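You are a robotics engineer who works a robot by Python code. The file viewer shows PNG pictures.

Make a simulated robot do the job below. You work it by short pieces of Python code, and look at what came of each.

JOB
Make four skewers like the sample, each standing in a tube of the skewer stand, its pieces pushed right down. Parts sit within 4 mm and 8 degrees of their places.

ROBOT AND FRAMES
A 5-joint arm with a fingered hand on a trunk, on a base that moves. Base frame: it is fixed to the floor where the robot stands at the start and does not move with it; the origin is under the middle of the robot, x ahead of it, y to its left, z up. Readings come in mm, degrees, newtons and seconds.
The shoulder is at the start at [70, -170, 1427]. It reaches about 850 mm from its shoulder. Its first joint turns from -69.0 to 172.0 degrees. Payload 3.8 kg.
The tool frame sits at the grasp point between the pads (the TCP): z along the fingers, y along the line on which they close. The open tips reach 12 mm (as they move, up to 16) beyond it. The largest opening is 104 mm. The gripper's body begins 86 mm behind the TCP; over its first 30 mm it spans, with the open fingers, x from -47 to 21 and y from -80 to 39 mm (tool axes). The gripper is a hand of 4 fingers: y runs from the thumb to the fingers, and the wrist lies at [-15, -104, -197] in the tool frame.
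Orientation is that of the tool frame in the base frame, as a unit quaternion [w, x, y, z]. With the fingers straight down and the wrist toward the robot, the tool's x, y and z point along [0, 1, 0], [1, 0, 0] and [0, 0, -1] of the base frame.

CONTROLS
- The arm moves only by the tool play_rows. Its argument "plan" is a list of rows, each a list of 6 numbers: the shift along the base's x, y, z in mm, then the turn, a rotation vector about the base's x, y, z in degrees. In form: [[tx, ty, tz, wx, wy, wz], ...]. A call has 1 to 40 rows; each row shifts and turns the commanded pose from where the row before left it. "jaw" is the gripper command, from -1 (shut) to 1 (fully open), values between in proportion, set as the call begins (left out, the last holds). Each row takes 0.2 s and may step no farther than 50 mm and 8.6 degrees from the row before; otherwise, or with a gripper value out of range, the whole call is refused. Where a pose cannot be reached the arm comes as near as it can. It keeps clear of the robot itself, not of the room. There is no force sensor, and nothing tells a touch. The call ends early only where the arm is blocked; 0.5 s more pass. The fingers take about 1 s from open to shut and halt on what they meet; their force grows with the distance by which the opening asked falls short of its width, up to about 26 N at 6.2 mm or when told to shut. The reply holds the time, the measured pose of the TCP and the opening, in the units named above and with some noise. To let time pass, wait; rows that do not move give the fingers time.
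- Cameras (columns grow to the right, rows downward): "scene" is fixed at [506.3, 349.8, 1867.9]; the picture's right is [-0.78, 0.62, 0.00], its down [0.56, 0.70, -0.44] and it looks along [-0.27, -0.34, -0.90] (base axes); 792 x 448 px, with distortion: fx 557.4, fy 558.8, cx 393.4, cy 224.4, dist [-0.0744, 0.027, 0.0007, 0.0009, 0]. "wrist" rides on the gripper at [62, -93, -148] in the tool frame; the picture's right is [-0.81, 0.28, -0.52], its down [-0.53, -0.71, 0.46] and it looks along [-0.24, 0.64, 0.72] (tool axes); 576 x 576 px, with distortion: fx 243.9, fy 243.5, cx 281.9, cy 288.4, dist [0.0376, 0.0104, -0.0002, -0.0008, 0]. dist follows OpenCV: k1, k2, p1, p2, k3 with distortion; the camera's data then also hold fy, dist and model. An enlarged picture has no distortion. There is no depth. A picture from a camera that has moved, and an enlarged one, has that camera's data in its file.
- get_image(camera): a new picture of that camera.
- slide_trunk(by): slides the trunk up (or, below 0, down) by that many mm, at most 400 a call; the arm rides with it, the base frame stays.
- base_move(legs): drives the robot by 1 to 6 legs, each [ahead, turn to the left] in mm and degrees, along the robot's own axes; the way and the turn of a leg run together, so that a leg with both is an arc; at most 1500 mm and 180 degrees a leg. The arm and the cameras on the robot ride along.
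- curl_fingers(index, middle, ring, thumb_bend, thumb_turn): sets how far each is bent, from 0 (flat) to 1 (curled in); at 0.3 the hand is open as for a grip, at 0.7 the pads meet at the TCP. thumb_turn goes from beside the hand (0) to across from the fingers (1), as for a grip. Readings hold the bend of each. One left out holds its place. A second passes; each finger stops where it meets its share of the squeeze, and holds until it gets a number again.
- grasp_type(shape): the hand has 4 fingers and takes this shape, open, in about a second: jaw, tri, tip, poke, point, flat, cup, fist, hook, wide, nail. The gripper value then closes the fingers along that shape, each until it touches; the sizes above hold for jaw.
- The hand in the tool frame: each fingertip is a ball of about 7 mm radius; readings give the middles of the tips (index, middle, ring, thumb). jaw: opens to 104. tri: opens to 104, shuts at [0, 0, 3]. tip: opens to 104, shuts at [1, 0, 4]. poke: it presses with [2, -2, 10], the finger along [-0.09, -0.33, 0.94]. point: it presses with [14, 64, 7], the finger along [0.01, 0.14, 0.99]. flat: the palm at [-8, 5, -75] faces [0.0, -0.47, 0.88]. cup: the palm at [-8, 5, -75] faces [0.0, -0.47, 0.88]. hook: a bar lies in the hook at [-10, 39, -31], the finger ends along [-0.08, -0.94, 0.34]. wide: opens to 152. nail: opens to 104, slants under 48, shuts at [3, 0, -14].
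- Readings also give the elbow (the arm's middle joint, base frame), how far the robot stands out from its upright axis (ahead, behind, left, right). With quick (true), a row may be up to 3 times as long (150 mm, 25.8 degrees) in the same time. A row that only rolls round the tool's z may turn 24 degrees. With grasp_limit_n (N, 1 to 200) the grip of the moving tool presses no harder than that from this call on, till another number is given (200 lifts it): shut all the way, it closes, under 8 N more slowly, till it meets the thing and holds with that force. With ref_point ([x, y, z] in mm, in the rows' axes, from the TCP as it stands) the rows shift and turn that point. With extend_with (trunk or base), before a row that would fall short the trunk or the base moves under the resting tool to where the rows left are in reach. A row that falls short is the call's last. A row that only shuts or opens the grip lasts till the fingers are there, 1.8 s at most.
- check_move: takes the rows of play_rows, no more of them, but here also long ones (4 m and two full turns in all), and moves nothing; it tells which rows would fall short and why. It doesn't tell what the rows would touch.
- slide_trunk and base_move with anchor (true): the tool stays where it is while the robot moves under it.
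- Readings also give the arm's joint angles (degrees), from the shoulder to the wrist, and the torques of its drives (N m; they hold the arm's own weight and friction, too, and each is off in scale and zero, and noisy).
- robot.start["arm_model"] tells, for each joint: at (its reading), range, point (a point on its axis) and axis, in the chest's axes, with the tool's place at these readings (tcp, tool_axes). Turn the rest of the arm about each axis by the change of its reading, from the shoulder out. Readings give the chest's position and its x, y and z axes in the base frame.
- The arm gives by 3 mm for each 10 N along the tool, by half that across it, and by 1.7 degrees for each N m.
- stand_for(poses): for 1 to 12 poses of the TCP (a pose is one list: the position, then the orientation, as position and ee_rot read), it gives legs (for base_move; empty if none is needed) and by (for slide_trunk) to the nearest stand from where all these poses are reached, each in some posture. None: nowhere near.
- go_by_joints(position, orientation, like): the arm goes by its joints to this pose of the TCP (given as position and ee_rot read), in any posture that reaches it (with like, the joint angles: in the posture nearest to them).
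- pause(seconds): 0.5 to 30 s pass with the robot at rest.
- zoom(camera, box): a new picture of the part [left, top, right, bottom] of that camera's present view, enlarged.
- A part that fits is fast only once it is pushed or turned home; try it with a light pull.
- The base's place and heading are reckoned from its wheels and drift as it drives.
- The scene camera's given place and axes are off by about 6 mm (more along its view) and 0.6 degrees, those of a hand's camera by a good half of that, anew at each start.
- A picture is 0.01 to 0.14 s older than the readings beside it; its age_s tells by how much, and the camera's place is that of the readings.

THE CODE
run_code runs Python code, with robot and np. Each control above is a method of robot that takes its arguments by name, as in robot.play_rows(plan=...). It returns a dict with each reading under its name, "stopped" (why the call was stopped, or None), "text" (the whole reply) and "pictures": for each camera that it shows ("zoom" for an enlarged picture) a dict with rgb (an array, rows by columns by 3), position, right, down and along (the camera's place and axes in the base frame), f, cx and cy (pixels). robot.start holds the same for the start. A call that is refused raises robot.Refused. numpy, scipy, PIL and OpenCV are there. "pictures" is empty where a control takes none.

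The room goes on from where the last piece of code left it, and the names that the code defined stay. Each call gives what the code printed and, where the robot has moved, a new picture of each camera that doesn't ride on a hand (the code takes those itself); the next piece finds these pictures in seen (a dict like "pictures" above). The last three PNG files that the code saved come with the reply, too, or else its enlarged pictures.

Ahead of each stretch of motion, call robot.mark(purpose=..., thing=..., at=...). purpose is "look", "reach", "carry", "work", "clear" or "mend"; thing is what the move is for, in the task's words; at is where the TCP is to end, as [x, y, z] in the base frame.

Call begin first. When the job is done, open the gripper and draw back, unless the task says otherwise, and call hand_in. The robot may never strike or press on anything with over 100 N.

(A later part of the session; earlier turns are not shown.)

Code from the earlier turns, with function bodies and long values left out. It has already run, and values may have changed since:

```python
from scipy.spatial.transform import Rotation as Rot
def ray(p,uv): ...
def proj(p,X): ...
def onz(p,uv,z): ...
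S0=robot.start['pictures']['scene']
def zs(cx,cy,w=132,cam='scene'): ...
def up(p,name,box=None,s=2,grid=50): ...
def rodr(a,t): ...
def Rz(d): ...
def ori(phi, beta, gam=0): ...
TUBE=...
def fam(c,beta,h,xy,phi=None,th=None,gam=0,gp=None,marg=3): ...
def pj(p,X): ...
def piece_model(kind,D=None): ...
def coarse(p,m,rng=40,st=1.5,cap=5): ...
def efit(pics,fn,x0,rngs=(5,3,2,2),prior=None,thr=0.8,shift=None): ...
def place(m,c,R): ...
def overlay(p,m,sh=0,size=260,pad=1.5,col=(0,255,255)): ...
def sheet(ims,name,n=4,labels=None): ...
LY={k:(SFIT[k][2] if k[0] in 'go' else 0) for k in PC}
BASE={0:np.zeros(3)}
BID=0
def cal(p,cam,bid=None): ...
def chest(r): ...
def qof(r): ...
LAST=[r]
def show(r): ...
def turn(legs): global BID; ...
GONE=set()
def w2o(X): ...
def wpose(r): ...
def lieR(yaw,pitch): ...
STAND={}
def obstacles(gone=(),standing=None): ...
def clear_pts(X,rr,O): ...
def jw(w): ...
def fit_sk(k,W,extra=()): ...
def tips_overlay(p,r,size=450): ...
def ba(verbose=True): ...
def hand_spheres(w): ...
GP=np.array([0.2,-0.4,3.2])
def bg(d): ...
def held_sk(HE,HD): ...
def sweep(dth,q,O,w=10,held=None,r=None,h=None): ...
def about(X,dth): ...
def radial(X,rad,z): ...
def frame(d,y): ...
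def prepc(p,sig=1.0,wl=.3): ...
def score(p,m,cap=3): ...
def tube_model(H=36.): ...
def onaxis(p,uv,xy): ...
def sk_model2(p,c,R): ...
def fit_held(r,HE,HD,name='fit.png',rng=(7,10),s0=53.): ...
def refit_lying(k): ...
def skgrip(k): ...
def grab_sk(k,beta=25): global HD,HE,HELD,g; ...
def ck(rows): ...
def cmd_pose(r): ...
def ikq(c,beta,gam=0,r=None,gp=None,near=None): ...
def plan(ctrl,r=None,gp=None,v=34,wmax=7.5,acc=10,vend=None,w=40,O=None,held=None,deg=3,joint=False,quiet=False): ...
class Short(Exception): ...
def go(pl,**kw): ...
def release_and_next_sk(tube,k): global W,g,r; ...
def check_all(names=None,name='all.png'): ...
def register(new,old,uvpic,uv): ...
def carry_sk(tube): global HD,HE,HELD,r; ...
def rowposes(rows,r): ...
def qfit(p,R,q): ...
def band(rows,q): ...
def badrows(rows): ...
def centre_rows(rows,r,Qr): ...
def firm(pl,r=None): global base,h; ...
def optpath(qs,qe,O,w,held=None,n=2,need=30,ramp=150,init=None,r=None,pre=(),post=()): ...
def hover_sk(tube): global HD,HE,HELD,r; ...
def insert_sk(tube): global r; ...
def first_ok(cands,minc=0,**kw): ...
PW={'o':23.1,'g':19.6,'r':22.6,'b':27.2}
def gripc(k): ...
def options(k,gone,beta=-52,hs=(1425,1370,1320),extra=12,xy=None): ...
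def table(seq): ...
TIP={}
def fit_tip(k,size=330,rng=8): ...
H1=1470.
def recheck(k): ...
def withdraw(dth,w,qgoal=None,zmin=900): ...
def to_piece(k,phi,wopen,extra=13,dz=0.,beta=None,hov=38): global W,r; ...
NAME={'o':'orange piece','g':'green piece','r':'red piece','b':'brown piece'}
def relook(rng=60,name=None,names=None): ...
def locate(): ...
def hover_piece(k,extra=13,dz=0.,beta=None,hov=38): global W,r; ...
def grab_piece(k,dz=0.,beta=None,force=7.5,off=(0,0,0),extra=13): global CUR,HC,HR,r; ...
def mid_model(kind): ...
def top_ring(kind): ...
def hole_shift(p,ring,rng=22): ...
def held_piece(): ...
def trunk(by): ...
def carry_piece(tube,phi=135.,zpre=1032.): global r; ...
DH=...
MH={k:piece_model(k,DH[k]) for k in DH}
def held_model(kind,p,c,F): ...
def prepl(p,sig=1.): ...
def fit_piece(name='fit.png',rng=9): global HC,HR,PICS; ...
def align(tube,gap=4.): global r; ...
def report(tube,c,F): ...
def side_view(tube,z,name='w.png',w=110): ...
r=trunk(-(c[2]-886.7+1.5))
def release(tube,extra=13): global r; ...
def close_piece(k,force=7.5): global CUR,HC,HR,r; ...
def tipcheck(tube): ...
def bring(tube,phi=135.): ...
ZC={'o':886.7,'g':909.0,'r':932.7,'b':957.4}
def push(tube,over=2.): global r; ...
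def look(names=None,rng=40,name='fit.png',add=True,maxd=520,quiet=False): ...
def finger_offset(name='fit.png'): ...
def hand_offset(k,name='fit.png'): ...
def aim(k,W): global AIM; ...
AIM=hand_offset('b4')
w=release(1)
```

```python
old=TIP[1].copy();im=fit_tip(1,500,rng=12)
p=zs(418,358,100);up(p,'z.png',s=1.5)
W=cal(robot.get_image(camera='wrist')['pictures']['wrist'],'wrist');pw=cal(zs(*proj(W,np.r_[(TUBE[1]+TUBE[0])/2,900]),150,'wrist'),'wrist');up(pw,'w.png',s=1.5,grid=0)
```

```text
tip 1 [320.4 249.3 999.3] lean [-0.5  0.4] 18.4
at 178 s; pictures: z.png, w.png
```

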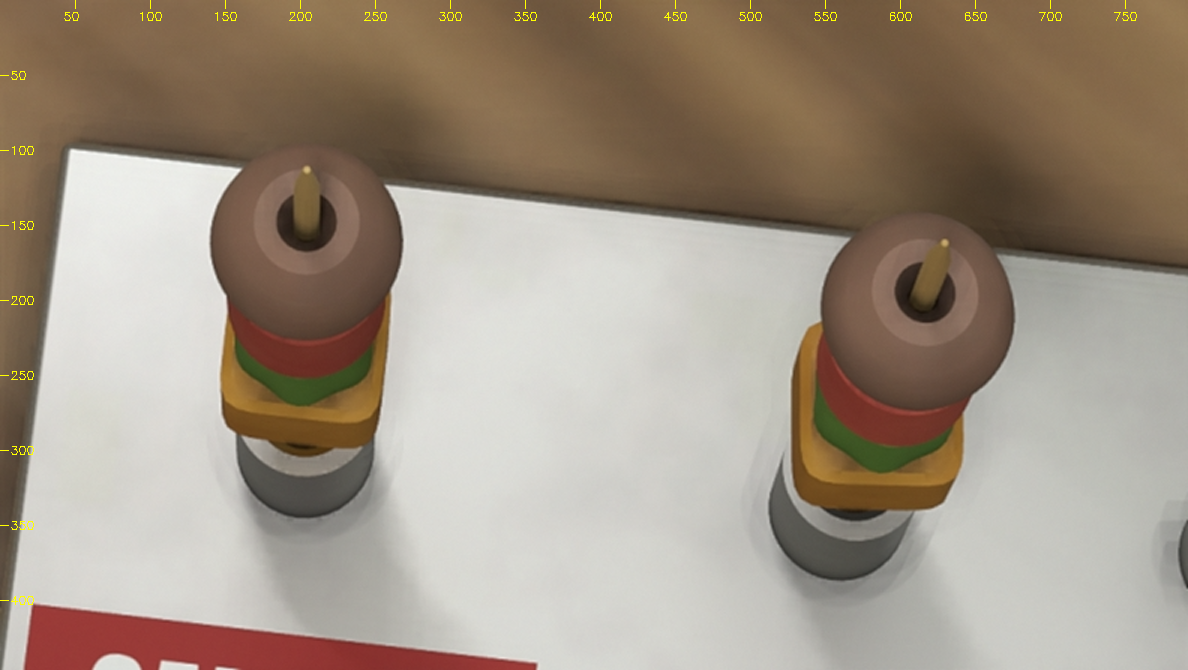

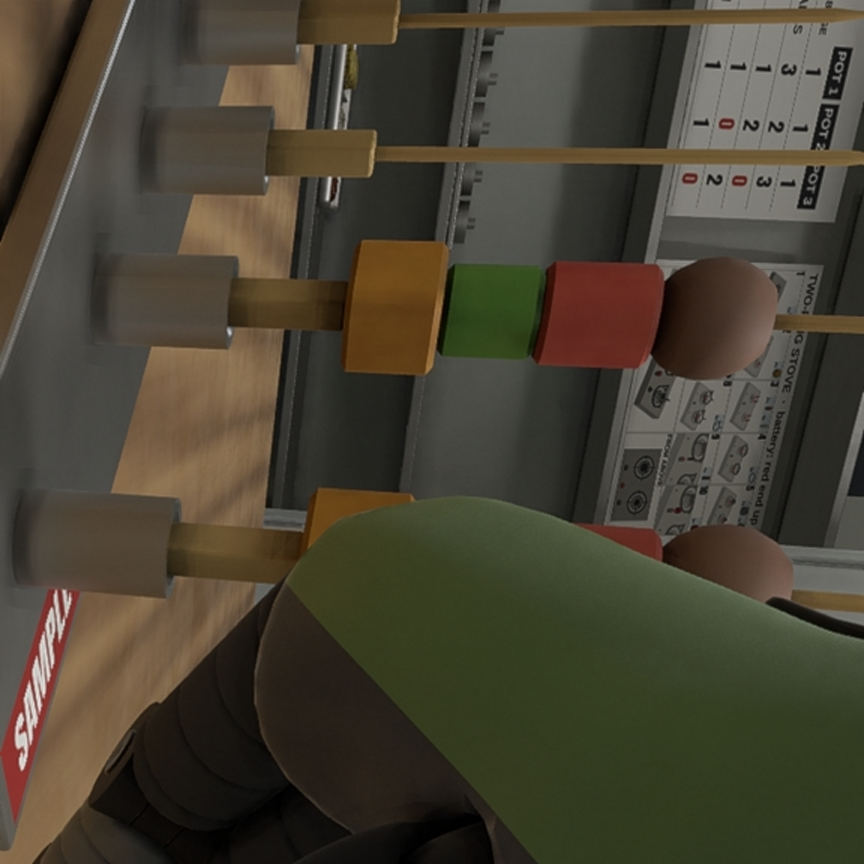

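```python
def take(k,tube,dz=0.,phi=135.,**kw):
    assert np.linalg.norm(AIM)<6
    grab_piece(k,off=-AIM,dz=dz,**kw);b,g=bg(HR[:,2])
    assert abs(b+52)<7 and abs(g)<12 and np.linalg.norm(HC-GP)<7
    return bring(tube,phi)
d,b=take('o2',2,dz=.3)
```

```text
rows 5 ikerr 0.00 jmarg 22 end q [-37.3  35.4  76.9  22.5 -32.9] ang [116.2 -52.    0. ] clear (8.8, 'rim', 4, 80, 2.9) [36, 33, 31, 28, 25, 22, 19, 16, 13, 11, 9] robust 2 | every row is in reach
t 180.0 stop None tcp [455.6  32.8 815.3] ang [115.9 -51.7  -0.2] w 38.1 q [-37.6  35.6  77.4  22.3 -32.7] chest [-47.8 -21.   63.3] 1408.5 tq [-2.68, 7.34, 2.93, 0.7, 0.19]
   miss [-0.21  0.31  1.73] [-0.02  0.29  0.16]
off [0.  0.7 1.7]
t 181.7 stop None tcp [455.5  32.7 815.2] ang [115.9 -51.7  -0.2] w 20.8 q [-37.6  35.6  77.4  22.3 -32.7] chest [-47.8 -21.   63.3] 1408.5 tq [-2.3, 6.94, 3.03, 0.62, 0.16]
[[1.4, 15.8, 4.2], [-7.6, -4.7, -51.4], [-25.0, -6.9, -59.8], [0.0, -18.3, 2.8]]
piece [455.9  34.1 811.2] tilt [-0.4  0.3] yaw 29 in hand [ 2.6 -3.4  3.2] [-51.6  -0.9] 0.29 [70. 88.] hole 0.73 side view differs by 1.3 mm
tip 2 [275.  295.2 999.3] lean [0.1 0.5] 20.9
heading 82.59 [-39.6  31.1 123.6 -21.9 -36.9]
t 183.0 stop None tcp [455.2  32.8 875.8] ang [115.9 -51.7  -0.2] w 20.9 q [-37.6  35.7  77.5  22.2 -32.6] chest [-47.  -21.   63.3] 1469.6 tq [-2.07, 7.46, 3.44, 0.56, 0.2]
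rows 10 ikerr 0.00 jmarg 18 end q [-40.9  35.3 126.5 -22.8 -33.9] ang [117.9 -51.6  -0.9] clear (3.8, 'rod0', 0, 65, 55.9) [61, 81, 73, 55, 39, 23, 10, 8, 4, 14, 29] robust 2 | every row is in reach
rows 12 ikerr 0.00 jmarg 18 end q [-40.9  35.3 126.5 -22.8 -33.9] ang [117.9 -51.6  -0.9] clear (28.8, 'rod0', 30, 80, 55.9) [61, 87, 70, 56, 45, 40, 42, 44, 40, 35, 29] robust 2 | every row is in reach
sweep (21.9, 'rod2', 30, 19)
t 185.9 stop None tcp [ 360.6  168.  1036.5] ang [117.9 -51.8  -0.4] w 20.9 q [-40.9  34.9 126.  -22.6 -34.6] chest [-48.4 -22.1  63.3] 1473.5 tq [-1.24, 4.32, 5.7, 0.59, 0.12]
   miss [-0.14 -1.55  0.45] [-0.17 -0.33 -0.1 ]
t 187.5 stop None tcp [ 273.1  294.4 1037. ] ang [137.3 -51.8  -0.5] w 20.9 q [-40.8  34.7 126.1 -22.6 -34.7] chest [-47.2 -21.6  82.8] 1471.5 tq [-1.47, 5.15, 5.44, 0.76, 0.2]
[[-0.4, 15.3, 3.6], [-8.1, -2.9, -58.5], [-25.7, -5.5, -65.1], [0.0, -18.3, 2.8]]
piece [ 273.3  297.8 1032.6] tilt [ 0.3 -0.6] yaw 50 in hand [ 1.8 -2.4  4.8] [-51.5   0.5] 0.46 [85. 93.] hole 0.67 side view differs by 0.8 mm
   middle off the tip [-1.7  2.6] bottom [-1.7  2.8 22.1]
rows 4 ikerr 0.00 jmarg 18 end q [-39.7  30.6 123.6 -22.5 -37.8] ang [136.3 -51.5   0.5] clear (19.0, 'rod2', 3, 80, 208.4) [34, 32, 31, 29, 28, 26, 25, 23, 22, 20, 19] robust 2 | every row is in reach
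t 189.3 stop None tcp [ 273.8  292.3 1018. ] ang [135.8 -51.9   0.3] w 20.9 q [-39.5  30.1 123.2 -22.2 -38.4] chest [-46.4 -21.1  82.8] 1472.1 tq [-0.81, 3.9, 5.48, 0.6, 0.11]
   miss [-0.91  0.37 -1.2 ] [ 0.34 -0.15  0.01]
[[-0.4, 15.3, 3.6], [-8.1, -2.9, -58.5], [-25.7, -5.5, -65.1], [0.0, -18.3, 2.8]]
piece [ 274.4  296.  1014.2] tilt [-0.2  0.3] yaw 49 in hand [ 1.  -2.4  4.8] [-52.   -0.3] 0.38 [78. 89.] hole 0.67 side view differs by 0.2 mm
   middle off the tip [-0.6  0.8] bottom [-0.6  0.7  3.7]
at 189 s; pictures: scene, fit0.png, fit1.png, fit.png
```

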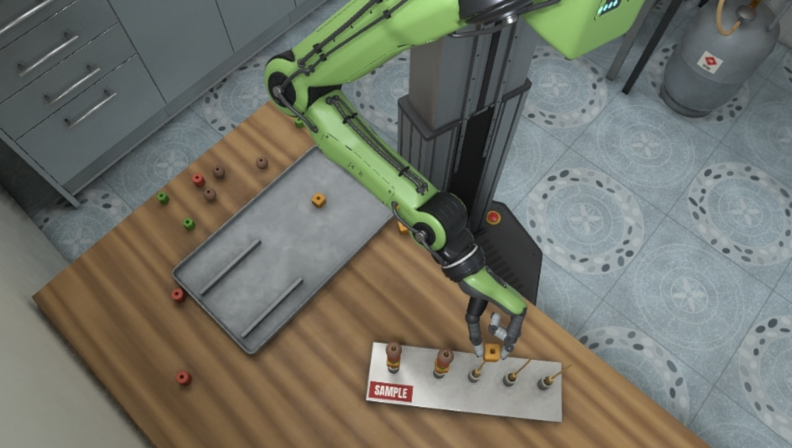

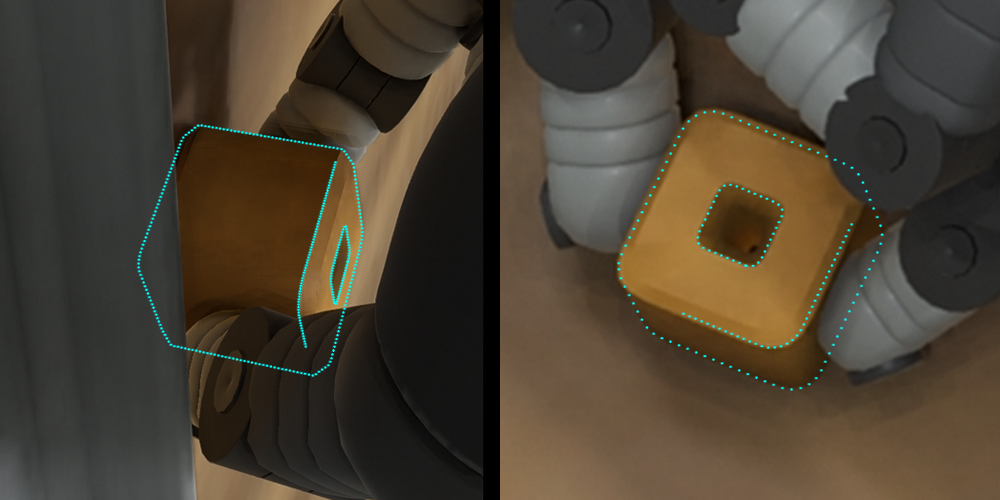

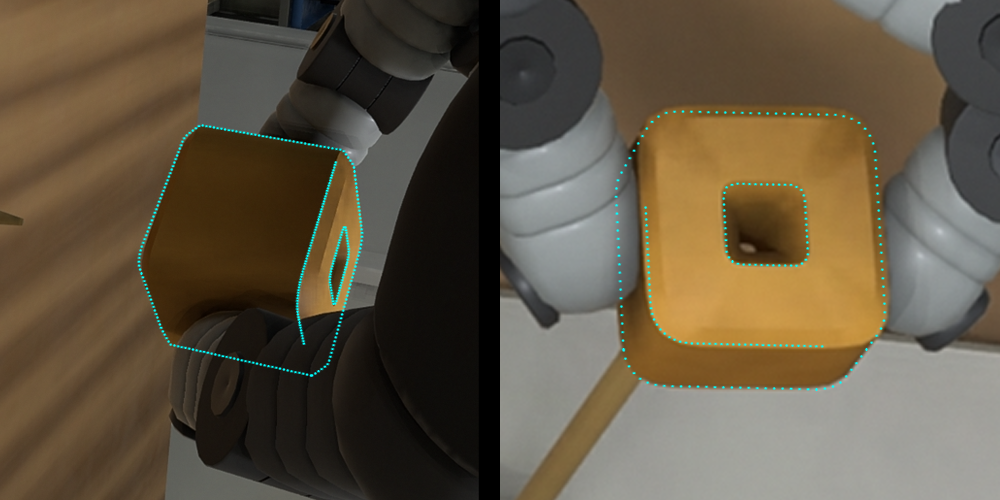

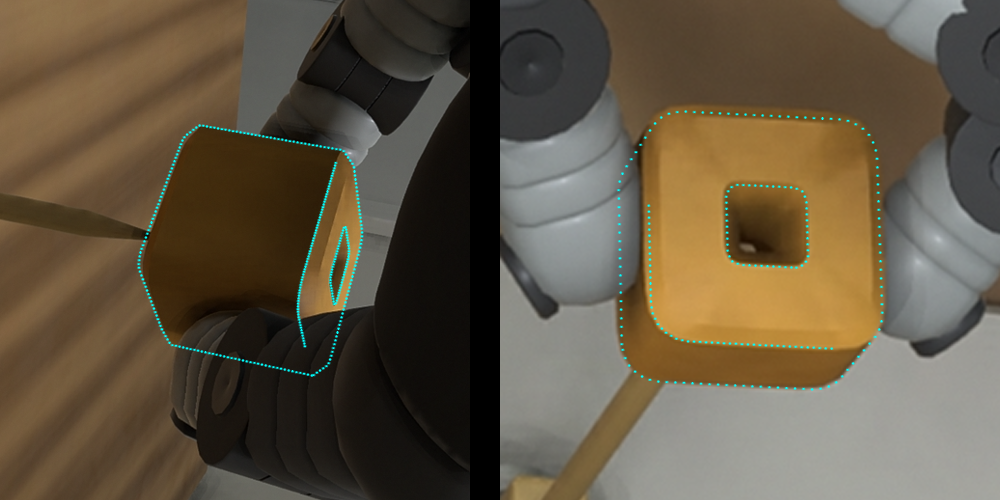

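```python
def stroke_clear(tube):
    r=LAST[0];base,h=chest(r);P_,R_=wpose(r);by=-((P_+R_@HC)[2]-ZC[CUR[0]]+2);O=[o for o in obstacles() if o[0] not in ('rod%d'%tube,'stack%d'%tube,'hdl%d'%tube)]
    return min(sweep(0,qof(r),O,w=round(PW[CUR[0]]+13),h=h+by*t) for t in (.25,.5,.75,1))
def thread(tube,over=2.3):
    P_,R_=wpose(LAST[0]);c=P_+R_@HC;d=np.linalg.norm((c-TIP[tube])[:2]);cl=stroke_clear(tube);print('off',round(d,1),'room',cl);assert d<1.7 and cl[0]>8
    return push(tube,over)
c=thread(2)
```

```text
off 1.0 room (13.2, 'stack1', 4, 0)
t 191.3 stop None tcp [273.8 293.8 889. ] ang [136.1 -51.9   0.6] w 21.0 q [-39.6  30.3 123.4 -22.3 -38.4] chest [-48.1 -21.8  82.8] 1342.9 tq [-1.94, 3.58, 4.19, 0.29, 0.19]
[[-0.4, 15.3, 3.6], [-8.1, -2.9, -58.5], [-25.7, -5.5, -65.1], [-1.2, -17.5, 3.3]]
piece [274.  295.8 886.5] tilt [-1.   0.9] yaw 50 in hand [ 0.9 -3.2  2.9] [-51.8  -1.7] 0.36 [78. 80.] hole 0.58 side view differs by 0.5 mm
at 191 s; pictures: scene, fit.png, w.png
```

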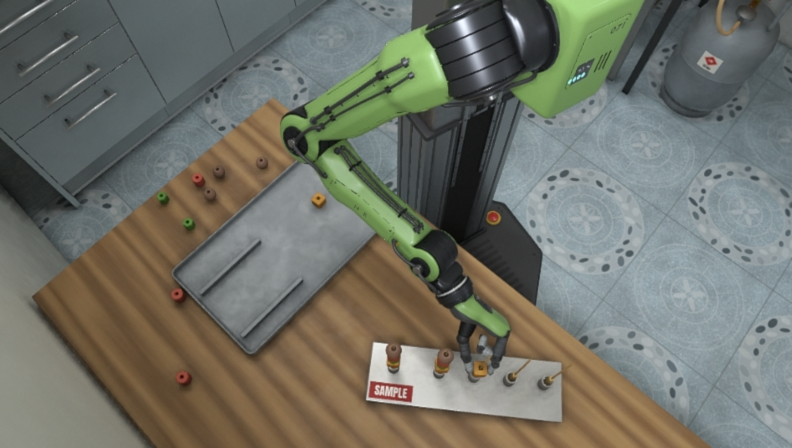

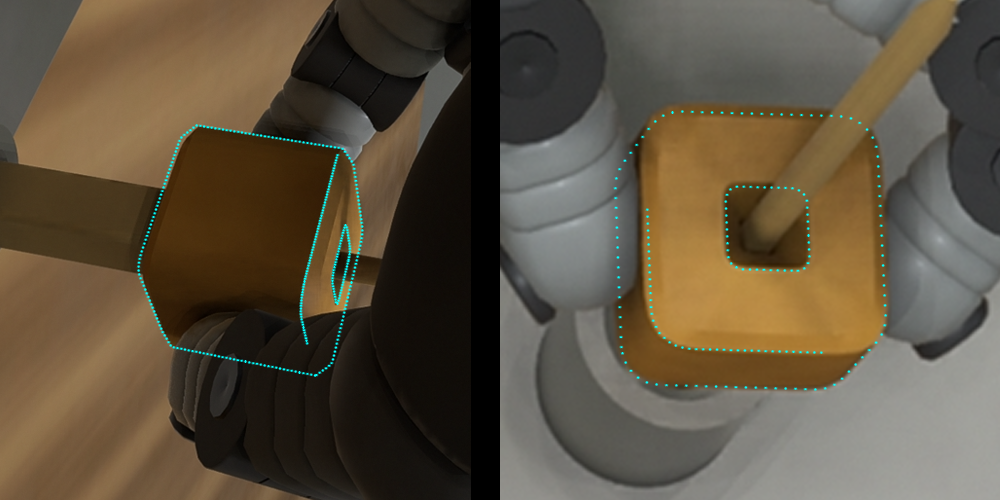

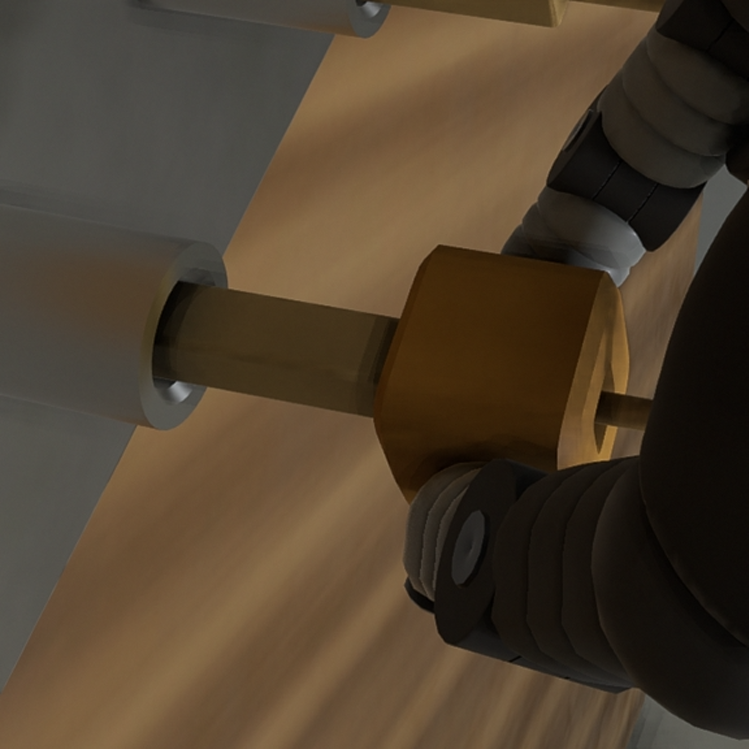

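```python
w=release(2);assert recheck('g4')
to_piece('g4',LY['g4']+60,w)
```

```text
t 192.7 stop None tcp [274.5 292.4 888.4] ang [135.9 -51.8   0.5] w 36.3 q [-39.6  30.1 123.3 -22.2 -38.4] chest [-47.6 -21.6  82.8] 1342.8 tq [-1.05, 4.32, 5.68, 0.7, 0.16]
scene g4 [-0.   2.7  0. ] 0.21 1.1
Traceback (most recent call last):
  File "code91", line 1, in <module>
    w=release(2);assert recheck('g4')
                        ~~~~~~~^^^^^^
AssertionError
at 193 s; pictures: scene, 1416_zoom.png
```

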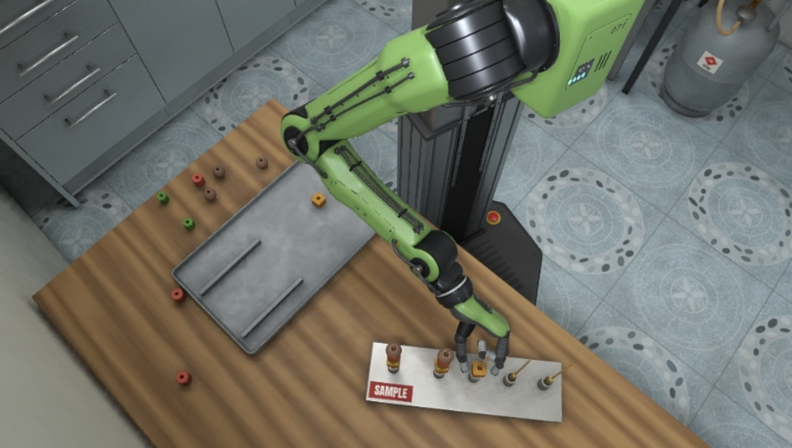

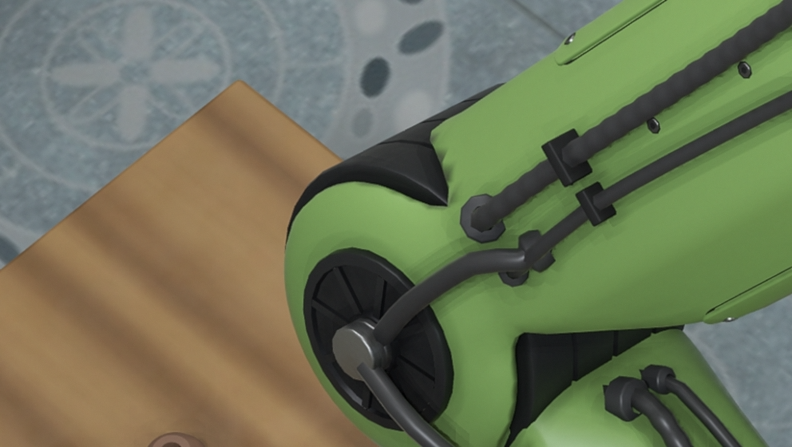

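```python
to_piece('g4',LY['g4']+60,w)
```

```text
[(np.float64(56.15), np.float64(-5.17), array([-47.4,  38.3, 101.9,   9.5, -36. ]))]
withdraw 0 400 900 [-47.5  27.7 129.1 -19.4 -43.6] sweep (32.6, 'stack2', 0, -4) (1.2, 'stack2', 3, 1, 77.6) [1, 2, 4, 7, 10, 13, 17, 20, 24, 29, 34] 2
t 194.3 stop None tcp [237.4 257.  902.9] ang [139.3 -51.6  -0.1] w 36.5 q [-47.6  28.1 129.4 -19.8 -43. ] chest [-47.7 -21.5  82.8] 1342.8 tq [-2.77, 3.66, 5.65, 0.7, 0.2]
   miss [0.22 1.17 0.77] [-0.3   0.31 -0.1 ]
t 198.3 stop None tcp [ 237.9 -295.9  902.6] ang [ 51.1 -51.6  -0.1] w 36.5 q [-47.5  27.9 129.3 -19.6 -43.2] chest [-47.9 -21.8  -5.3] 1342.8 tq [-2.64, 2.73, 5.84, 0.64, 0.14]
seen [('g2', True), ('b1', True), ('b2', True), ('b3', True), ('o3', True), ('g4', True)]
base [0.12 0.31 0.23] res 1.9
rows 7 ikerr 0.00 jmarg 13 end q [-53.2  51.7 105.5  15.7 -32.1] ang [ 69.1 -52.    0. ] clear (22.3, 'g4', 3, 75, 41.9) [79, 71, 63, 56, 50, 41, 33, 28, 25, 22, 24] robust 2 | every row is in reach
rows 9 ikerr 0.00 jmarg 13 end q [-53.2  51.7 105.5  15.7 -32.1] ang [ 69.1 -52.    0. ] clear (23.6, 'g4', 3, 80, 41.9) [79, 81, 83, 83, 81, 78, 72, 61, 47, 34, 24] robust 2 | every row is in reach
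t 200.4 stop None tcp [ 202.5 -387.4  851.9] ang [ 68.8 -52.2  -0.2] w 29.6 q [-52.9  51.9 104.8  16.4 -31.8] chest [-48.  -21.9  -5.2] 1342.8 tq [-2.15, 6.11, 3.66, 0.61, 0.17]
   miss [ 2.23 -3.06 -0.59] [ 0.06 -0.25  0.16]
[[0.2, 24.2, 5.1], [-9.1, -3.5, -46.6], [-25.0, -6.9, -55.0], [0.5, -24.3, 3.1]]
seen [('o3', True), ('o4', True), ('g4', True)]
base [-0.06  2.43  0.08] res 1.4
scene g4 [0.1 0.1 0. ] 0.65 2.9
fingers off the readings [ 0.1 -0.2 -0.1] 0.3 [np.float64(0.85)]
hand offset [0.4 0.3 0.8] wrist res 0.1 scene res 0.1 [np.float64(0.8)]
at 200 s; pictures: scene, look.png, fit.png
```

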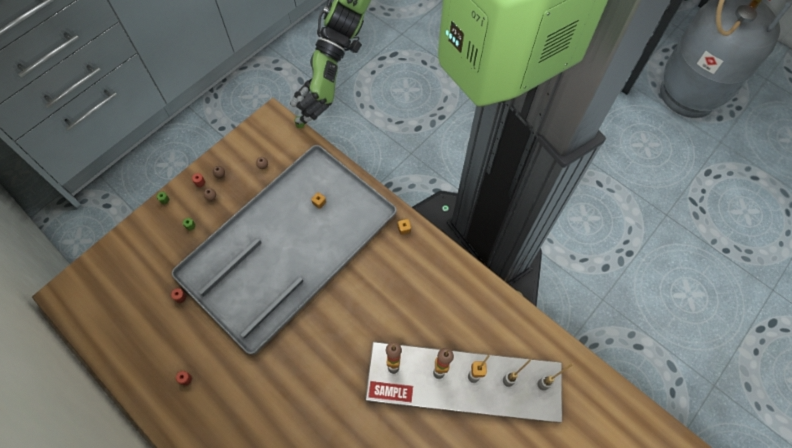

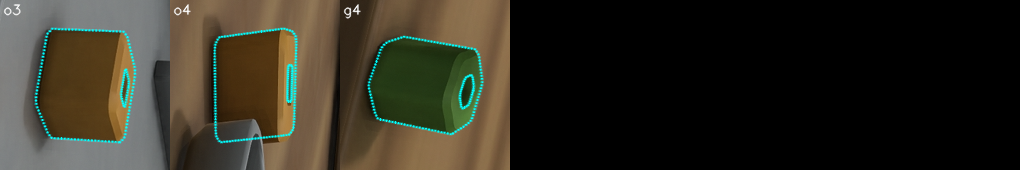

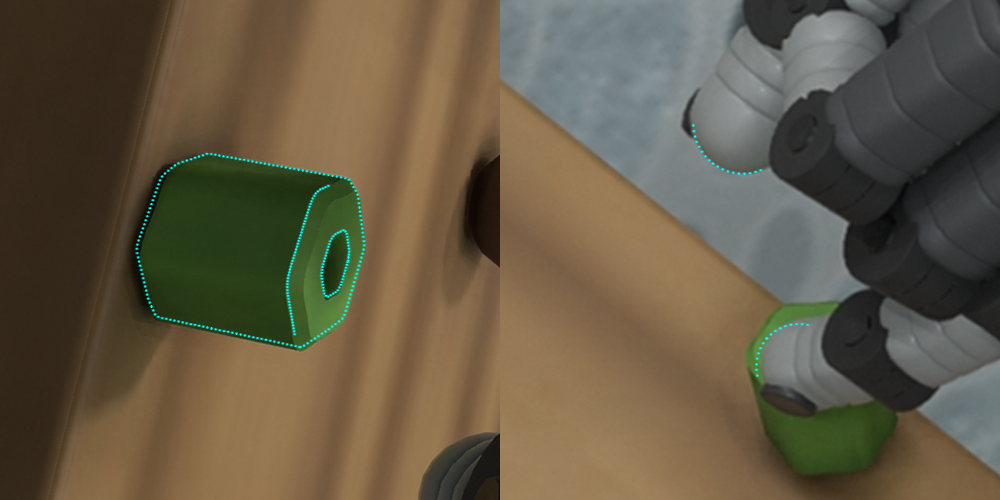

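```python
def close_piece(k,force=7.5):
    global r,HC,HR,CUR
    r=show(robot.play_rows(plan=[[0,0,0,0,0,0]],jaw=-1,grasp_limit_n=force));print(r['fingertips'])
    P_,R_=wpose(r);GONE.add(k);CUR=k;f=np.array(r['fingertips']);HC=(f[0]+f[3])/2+[1.,.3,.3];HR=R_.T@Rz(LY[k])
    W=cal(robot.get_image(camera='wrist')['pictures']['wrist'],'wrist');c0=P_+R_@HC;F0=R_@HR;p=prepl(cal(zs(*proj(W,c0),96,'wrist'),'wrist'),1.3);ML=held_model(k[0],p,c0,F0)
    v=(c0-p['position']);v/=np.linalg.norm(v);n=np.cross(v,[0,0,1]);n/=np.linalg.norm(n)
    fn=lambda x,j=0:place(ML,c0,rodr(v,np.radians(x[2]))@rodr(n,np.radians(x[3]))@F0)
    s,_=coarse(p,fn(np.zeros(4)),rng=30,cap=2.);x,e,ok=efit([p],fn,np.r_[s,0,0],rngs=(4,3,2),shift=lambda x,j:x[:2],prior=lambda x:x[2:]*.15,thr=.5)
    o,u_=ray(p,pj(p,c0)[0]+x[:2]);c=o+u_*((c0-o)@u_);HC=R_.T@(c-P_);gap=np.linalg.norm(f[0]-f[3])-14.3
    print('gripped: gap %.1f'%gap,'tilts',x[2:],'in hand',HC,ok);ps=cal(zs(*proj(S0,c0),110),'scene')
    sheet([overlay(p,fn(x),x[:2],size=400,pad=2.2),overlay(ps,(place(ML,c,F0)[0],[]),size=400,pad=2.4)],'fit0.png',2)
    assert gap>PW[k[0]]-8 and np.abs(x[2:]).max()<9
def carry_piece(tube,phi=135.,zpre=1032.):
    global r
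    r=LAST[0];base,h=chest(r);b_,g_=bg(HR[:,2]);b_=float(np.clip(b_,-60,-46));g_=float(np.clip(g_,-10,10));n=DH[CUR[0]]['n']
    if n:
        F=ori(0,b_,g_)@HR;per=360/n;o=(np.degrees(np.arctan2(F[1,0],F[0,0]))+per/2)%per-per/2;phi=phi-float(np.clip(o,-8,8));print('piece yaw in the hand %.0f'%o)
    ph,th,q=fam(w2o([*TUBE[tube],1016]),b_,H1,base[:2],phi=phi-BASE[BID][2],gam=g_,gp=HC)[0];dth=th-base[2];print('heading',th,q)
    robot.mark(purpose='carry',thing=NAME[CUR[0]],at=[float(v) for v in w2o([*TUBE[tube],887+23*STAND[tube]])])
    if abs(H1-h)>3:r=trunk(H1-h)
    O=obstacles();w=round(PW[CUR[0]]);qe,e=ikq(about([*TUBE[tube],zpre],-dth),b_,g_,gp=HC,near=q);assert e<.3
    pl=plan([{'q':qe}],O=O,w=w,held=held_piece(),joint=True)
    if pl['cl'][0]<min(28,pl['prof'][-1]-1,pl['prof'][0]-1):pl=plan(optpath(qof(r),qe,O,w,held_piece(),n=2,need=35,ramp=150)+[{'q':qe}],O=O,w=w,held=held_piece(),joint=True)
    pl=firm(pl);sw=sweep(dth,qe,O,w=w,held=held_piece());print('sweep',sw);assert pl['cl'][0]>min(14,pl['prof'][0]-1) and sw[0]>12
    r=go(pl);assert sweep(dth,qof(r),O,w=w,held=held_piece())[0]>10
    r=turn([[0,round(dth,1)]]);print(r['fingertips'])
grab_piece('g4',off=-AIM,dz=.5)
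```

```text
rows 6 ikerr 0.00 jmarg 13 end q [-47.3  38.1 101.9   9.4 -36.1] ang [ 56. -52.   0.] clear (27.4, 'rim', 2, 80, 3.6) [55, 52, 49, 46, 43, 41, 38, 35, 32, 30, 27] robust 2 | every row is in reach
t 202.7 stop None tcp [ 200.3 -385.   814.9] ang [ 56.1 -51.9  -0.1] w 29.6 q [-47.7  38.2 102.2   9.5 -36. ] chest [-47.9 -21.9  -5.2] 1342.8 tq [-3.37, 5.59, 3.88, 0.73, 0.19]
   miss [-1.03  0.69  0.7 ] [0.09 0.02 0.2 ]
off [-0.3  0.6  0. ]
t 204.2 stop None tcp [ 200.2 -385.1  814.9] ang [ 56.1 -51.9  -0.1] w 15.2 q [-47.7  38.2 102.2   9.5 -36.1] chest [-47.9 -21.8  -5.2] 1342.8 tq [-2.92, 5.24, 4.15, 0.67, 0.16]
[[1.3, 12.2, 4.5], [-9.2, -3.1, -52.9], [-24.9, -6.4, -60.9], [-0.3, -17.4, 2.6]]
gripped: gap 15.4 tilts [-0.9 -1. ] in hand [ 0.4 -2.   3.2] [np.float64(0.77)]
at 204 s; pictures: scene, fit0.png
```

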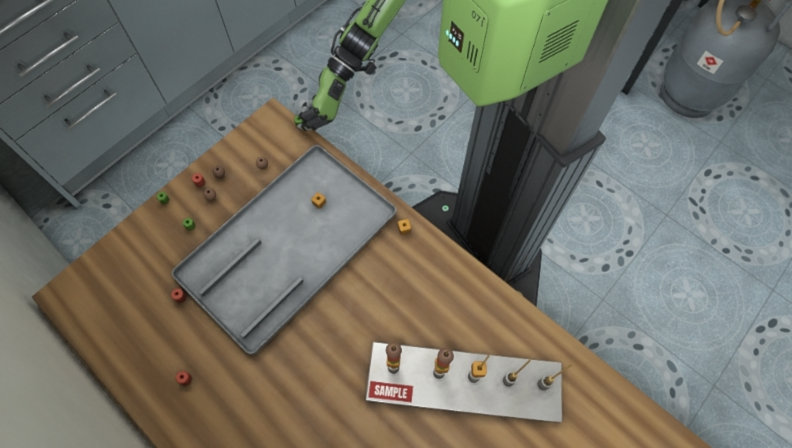

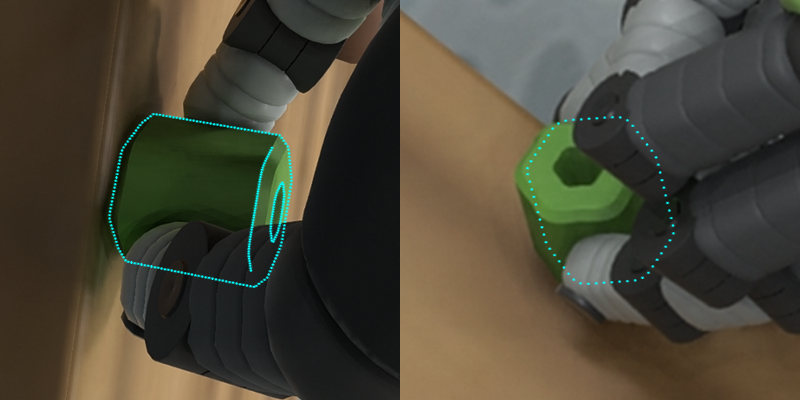

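```python
d,b=bring(2)
```

```text
tip 2 [275.  294.9 999.3] lean [0.2 0.2] 16.3
piece yaw in the hand 0
heading 82.37 [-39.2  28.9 123.7 -22.7 -39.2]
t 206.2 stop None tcp [ 199.  -384.2  940.4] ang [ 56.1 -51.9  -0.1] w 14.5 q [-47.7  38.1 102.2   9.5 -36.2] chest [-47.3 -21.2  -5.2] 1468.7 tq [-2.52, 5.55, 4.43, 0.58, 0.19]
rows 8 ikerr 0.00 jmarg 17 end q [-40.6  33.2 126.8 -23.8 -36.2] ang [ 49.1 -51.9  -0.1] clear (130.4, 'rim', 1, 0, 121.5) [130, 134, 138, 144, 150, 155, 161, 169, 177, 187, 197] robust 1 | every row is in reach
   centred [0.  0.1 0.2 0.2 0.4] half width [0.6 0.7 0.7 0.6]
sweep (21.9, 'rod2', 30, 88)
t 208.3 stop None tcp [ 280.5 -328.1 1037. ] ang [ 49.  -52.1   0.3] w 14.4 q [-40.1  32.5 127.1 -24.9 -36.9] chest [-47.8 -21.1  -5.2] 1469.3 tq [-0.53, 5.08, 5.44, 0.66, 0.2]
   miss [ 1.82 -0.67  2.69] [-0.27  0.08 -0.43]
t 212.4 stop None tcp [ 276.3  289.5 1035.8] ang [135.7 -52.2   0.3] w 14.0 q [-40.1  32.4 127.1 -24.9 -37. ] chest [-47.6 -21.8  81.7] 1469.2 tq [-0.73, 4.18, 5.69, 0.59, 0.13]
[[1.3, 12.2, 4.5], [-9.3, -2.2, -58.9], [-25.0, -3.7, -65.4], [0.9, -17.6, 3.2]]
piece [ 276.3  298.1 1033.2] tilt [ 1.3 -0.6] yaw 73 in hand [-0.6  3.7  5.1] [-52.6   2.4] 0.52 [54. 88.] hole 0.65 side view differs by 1.7 mm
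   middle off the tip [1.2 3.1] bottom [ 1.   3.3 22.9]
rows 4 ikerr 0.00 jmarg 17 end q [-39.2  27.8 124.2 -23.9 -41.8] ang [136.3 -52.6   2.4] clear (15.2, 'rod2', 0, 80, 206.2) [33, 31, 29, 27, 25, 23, 22, 20, 18, 17, 15] robust 2 | every row is in reach
t 214.1 stop None tcp [ 272.1  286.7 1015.9] ang [136.2 -52.7   2.6] w 13.9 q [-39.1  27.1 124.4 -24.4 -42.6] chest [-47.8 -21.7  81.6] 1469.2 tq [-0.91, 3.37, 5.96, 0.61, 0.12]
   miss [-2.78  0.3  -1.36] [-0.02 -0.14 -0.18]
[[1.4, 14.1, 4.2], [-9.3, -2.2, -58.9], [-25.0, -3.7, -65.4], [-0.8, -15.6, 3.0]]
piece [ 274.1  295.1 1014. ] tilt [-3.2  2.6] yaw 74 in hand [-2.   2.3  5.6] [-52.2  -4.1] 0.42 [52. 98.] hole 0.71 side view differs by 2.8 mm
   middle off the tip [-0.9  0.1] bottom [-0.3 -0.4  3.8]
at 214 s; pictures: scene, fit1.png, fit.png
```

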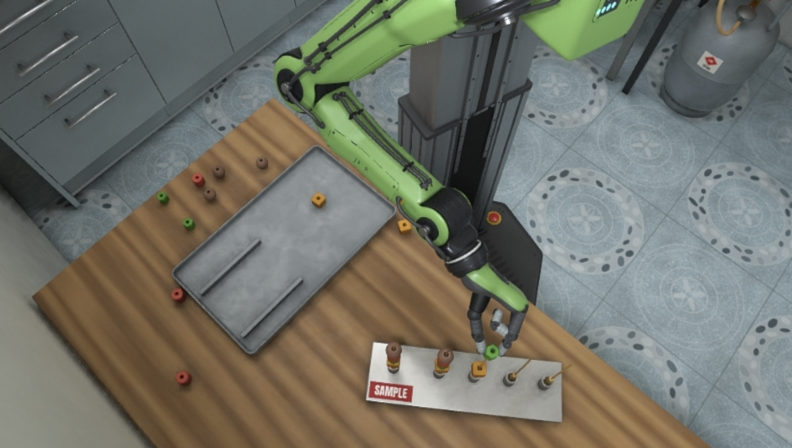

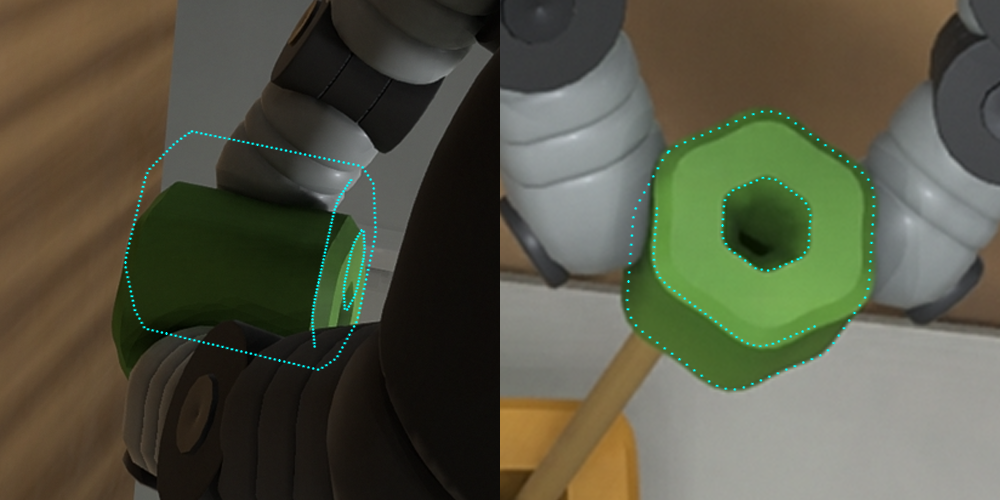

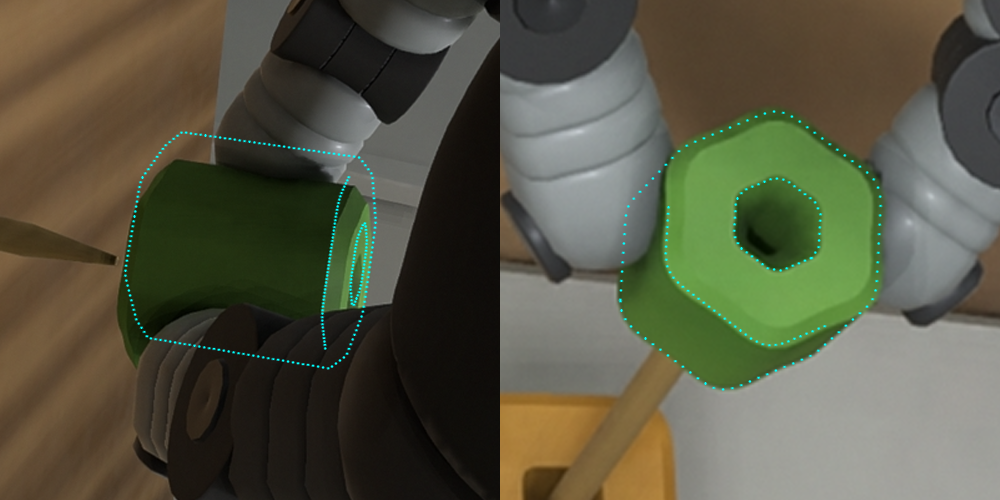

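```python
def rebase(hc=None):
    "shift the base's estimate so that the held piece is where the top view sees it"
    r=LAST[0];kind=CUR[0];P_,R_=wpose(r);c0=P_+R_@(HC if hc is None else hc);F0=R_@HR;p=prepl(cal(zs(*proj(S0,c0),110),'scene'),1.2);H=DH[kind]['H']
    ring=place(held_model(kind,p,c0,F0),c0,F0)[1][0];s,sc=hole_shift(p,ring,48);top=c0+F0[:,2]*H/2;d=(onz(p,pj(p,top)[0]+s,top[2])-top)[:2];print('rebase',d,round(sc,2));assert sc>.45
    BASE[BID][:2]+=d
HC=np.array([.8,-1.5,4.]);rebase();c,F=fit_piece(rng=4.5);report(2,c,F)
def bring(tube,phi=135.):
    assert tipcheck(tube)<2.5
    carry_piece(tube,phi);rebase();c,F=fit_piece('fit1.png',rng=7.5);report(tube,c,F)
    assert abs(bg(HR[:,2])[0]+52)<9 and abs(bg(HR[:,2])[1])<16 and np.linalg.norm(HC-GP)<8
    return align(tube)
```

```text
rebase [-0.7  4.7] 0.71
piece [ 274.3  295.1 1014.8] tilt [-3.   3.2] yaw 72 in hand [-0.9 -1.7  3.1] [-52.7  -4.5] 0.39 [60. 94.] hole 0.71 side view differs by 2.1 mm
   middle off the tip [-0.7  0.2] bottom [-0.2 -0.4  4.5]
at 214 s; pictures: fit.png
```

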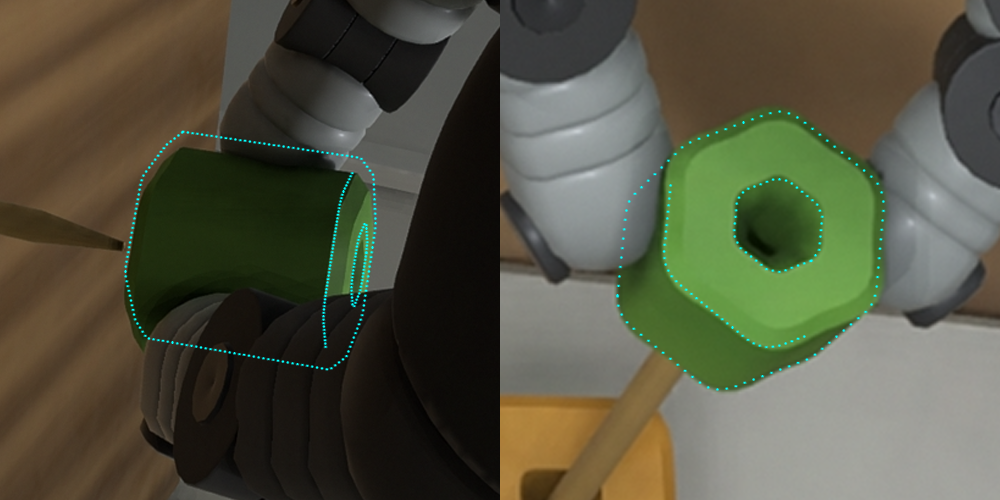

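```python
def fit_piece(name='fit.png',rng=9):
    "pose of the held piece from both cameras"
    global HC,HR,PICS
    r=LAST[0];kind=CUR[0];P_,R_=wpose(r);c0=P_+R_@HC;F0=R_@HR;H=DH[kind]['H']
    W=cal(robot.get_image(camera='wrist')['pictures']['wrist'],'wrist')
    pics=[prepl(cal(zs(*proj(W,c0-[0,0,8]),96,'wrist'),'wrist'),1.4),prepl(cal(zs(*proj(S0,c0),110),'scene'),1.2)];PICS=pics
    def pz(x): return c0+x[:3],Rot.from_rotvec(np.radians(x[3:6])).as_matrix()@F0
    ML=[held_model(kind,p,c0,F0) for p in pics]
    def fn(x,j): return place(ML[j],*pz(x))
    s,hs_=hole_shift(pics[1],fn(np.zeros(6),1)[1][0]);top=c0+F0[:,2]*H/2;top=onz(pics[1],pj(pics[1],top)[0]+s,top[2]);C=[]
    for a in np.arange(-rng,rng+.1,1.5):
        for b in np.arange(-rng,rng+.1,1.5):
            for y in ((-5,0,5) if DH[kind]['n'] else (0,)):
                x=np.r_[0,0,0,a,b,y,0,0];x[:3]=top-pz(x)[1][:,2]*H/2-c0;C.append((score(pics[1],fn(x,1),2.5),x))
    C.sort(key=lambda c:-c[0]);best=(-1,)
    for sc,x in C[:36]:
        s,c=coarse(pics[0],fn(x,0),rng=42,st=1.75,cap=2.);x[6:]=s
        if sc*c>best[0]:best=(sc*c,x)
    x=best[1];xi=x.copy()
    x,e,ok=efit(pics,fn,x,rngs=(3,3,2),shift=lambda x,j:x[6:]*(1-j),prior=lambda x:np.r_[(x[:6]-xi[:6])*[.2,.2,0,.08,.08,.05],np.full(40,(x[2]-xi[2])*3),x[6:]*.01],thr=.5)
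    c,F=pz(x);v=c-pics[1]['position'];v/=np.linalg.norm(v);J=pj(pics[0],c+v)[0]-pj(pics[0],c)[0];t=J@x[6:]/(J@J);x[:3]+=v*t;x[6:]-=J*t;c,F=pz(x)
    HC=R_.T@(c-P_);HR=R_.T@F;yaw=np.degrees(np.arctan2(F[1,0],F[0,0]))
    print('piece',c,'tilt',np.degrees(F[:2,2]),'yaw %.0f'%yaw,'in hand',HC,np.array(bg(HR[:,2])),round(e,2),np.array(ok)*100,'hole %.2f'%hs_,'side view differs by %.1f mm'%(np.linalg.norm(x[6:])/np.linalg.norm(J)))
    if name:sheet([overlay(pics[0],fn(x,0),x[6:],size=400,pad=2.),overlay(pics[1],fn(x,1),size=400,pad=1.8)],name,2)
    return c,F
c,F=fit_piece('fit1.png',rng=4.5);report(2,c,F)
c=thread(2)
```

```text
piece [ 274.4  295.1 1015.3] tilt [-3.   2.6] yaw 74 in hand [-1.4 -1.8  2.9] [-52.3  -3.9] 0.36 [80. 98.] hole 0.71 side view differs by 3.7 mm
   middle off the tip [-0.6  0.2] bottom [-0.1 -0.3  5. ]
off 0.7 room (14.8, 'stack1', 4, 0)
t 215.9 stop None tcp [271.7 287.5 910.9] ang [136.  -52.8   2.3] w 13.5 q [-39.1  27.3 124.8 -24.6 -42.4] chest [-48.3 -22.9  81.6] 1360.5 tq [-2.03, 3.87, 4.01, 0.12, 0.27]
[[1.4, 14.1, 4.2], [-9.3, -2.2, -58.9], [-25.0, -3.7, -65.4], [-0.8, -15.6, 3.0]]
piece [273.3 296.3 910.5] tilt [-2.1  0.7] yaw 73 in hand [-1.4 -1.   2.6] [-51.7  -0.9] 0.38 [81. 89.] hole 0.58 side view differs by 3.8 mm
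at 216 s; pictures: scene, fit1.png, fit.png, w.png
```

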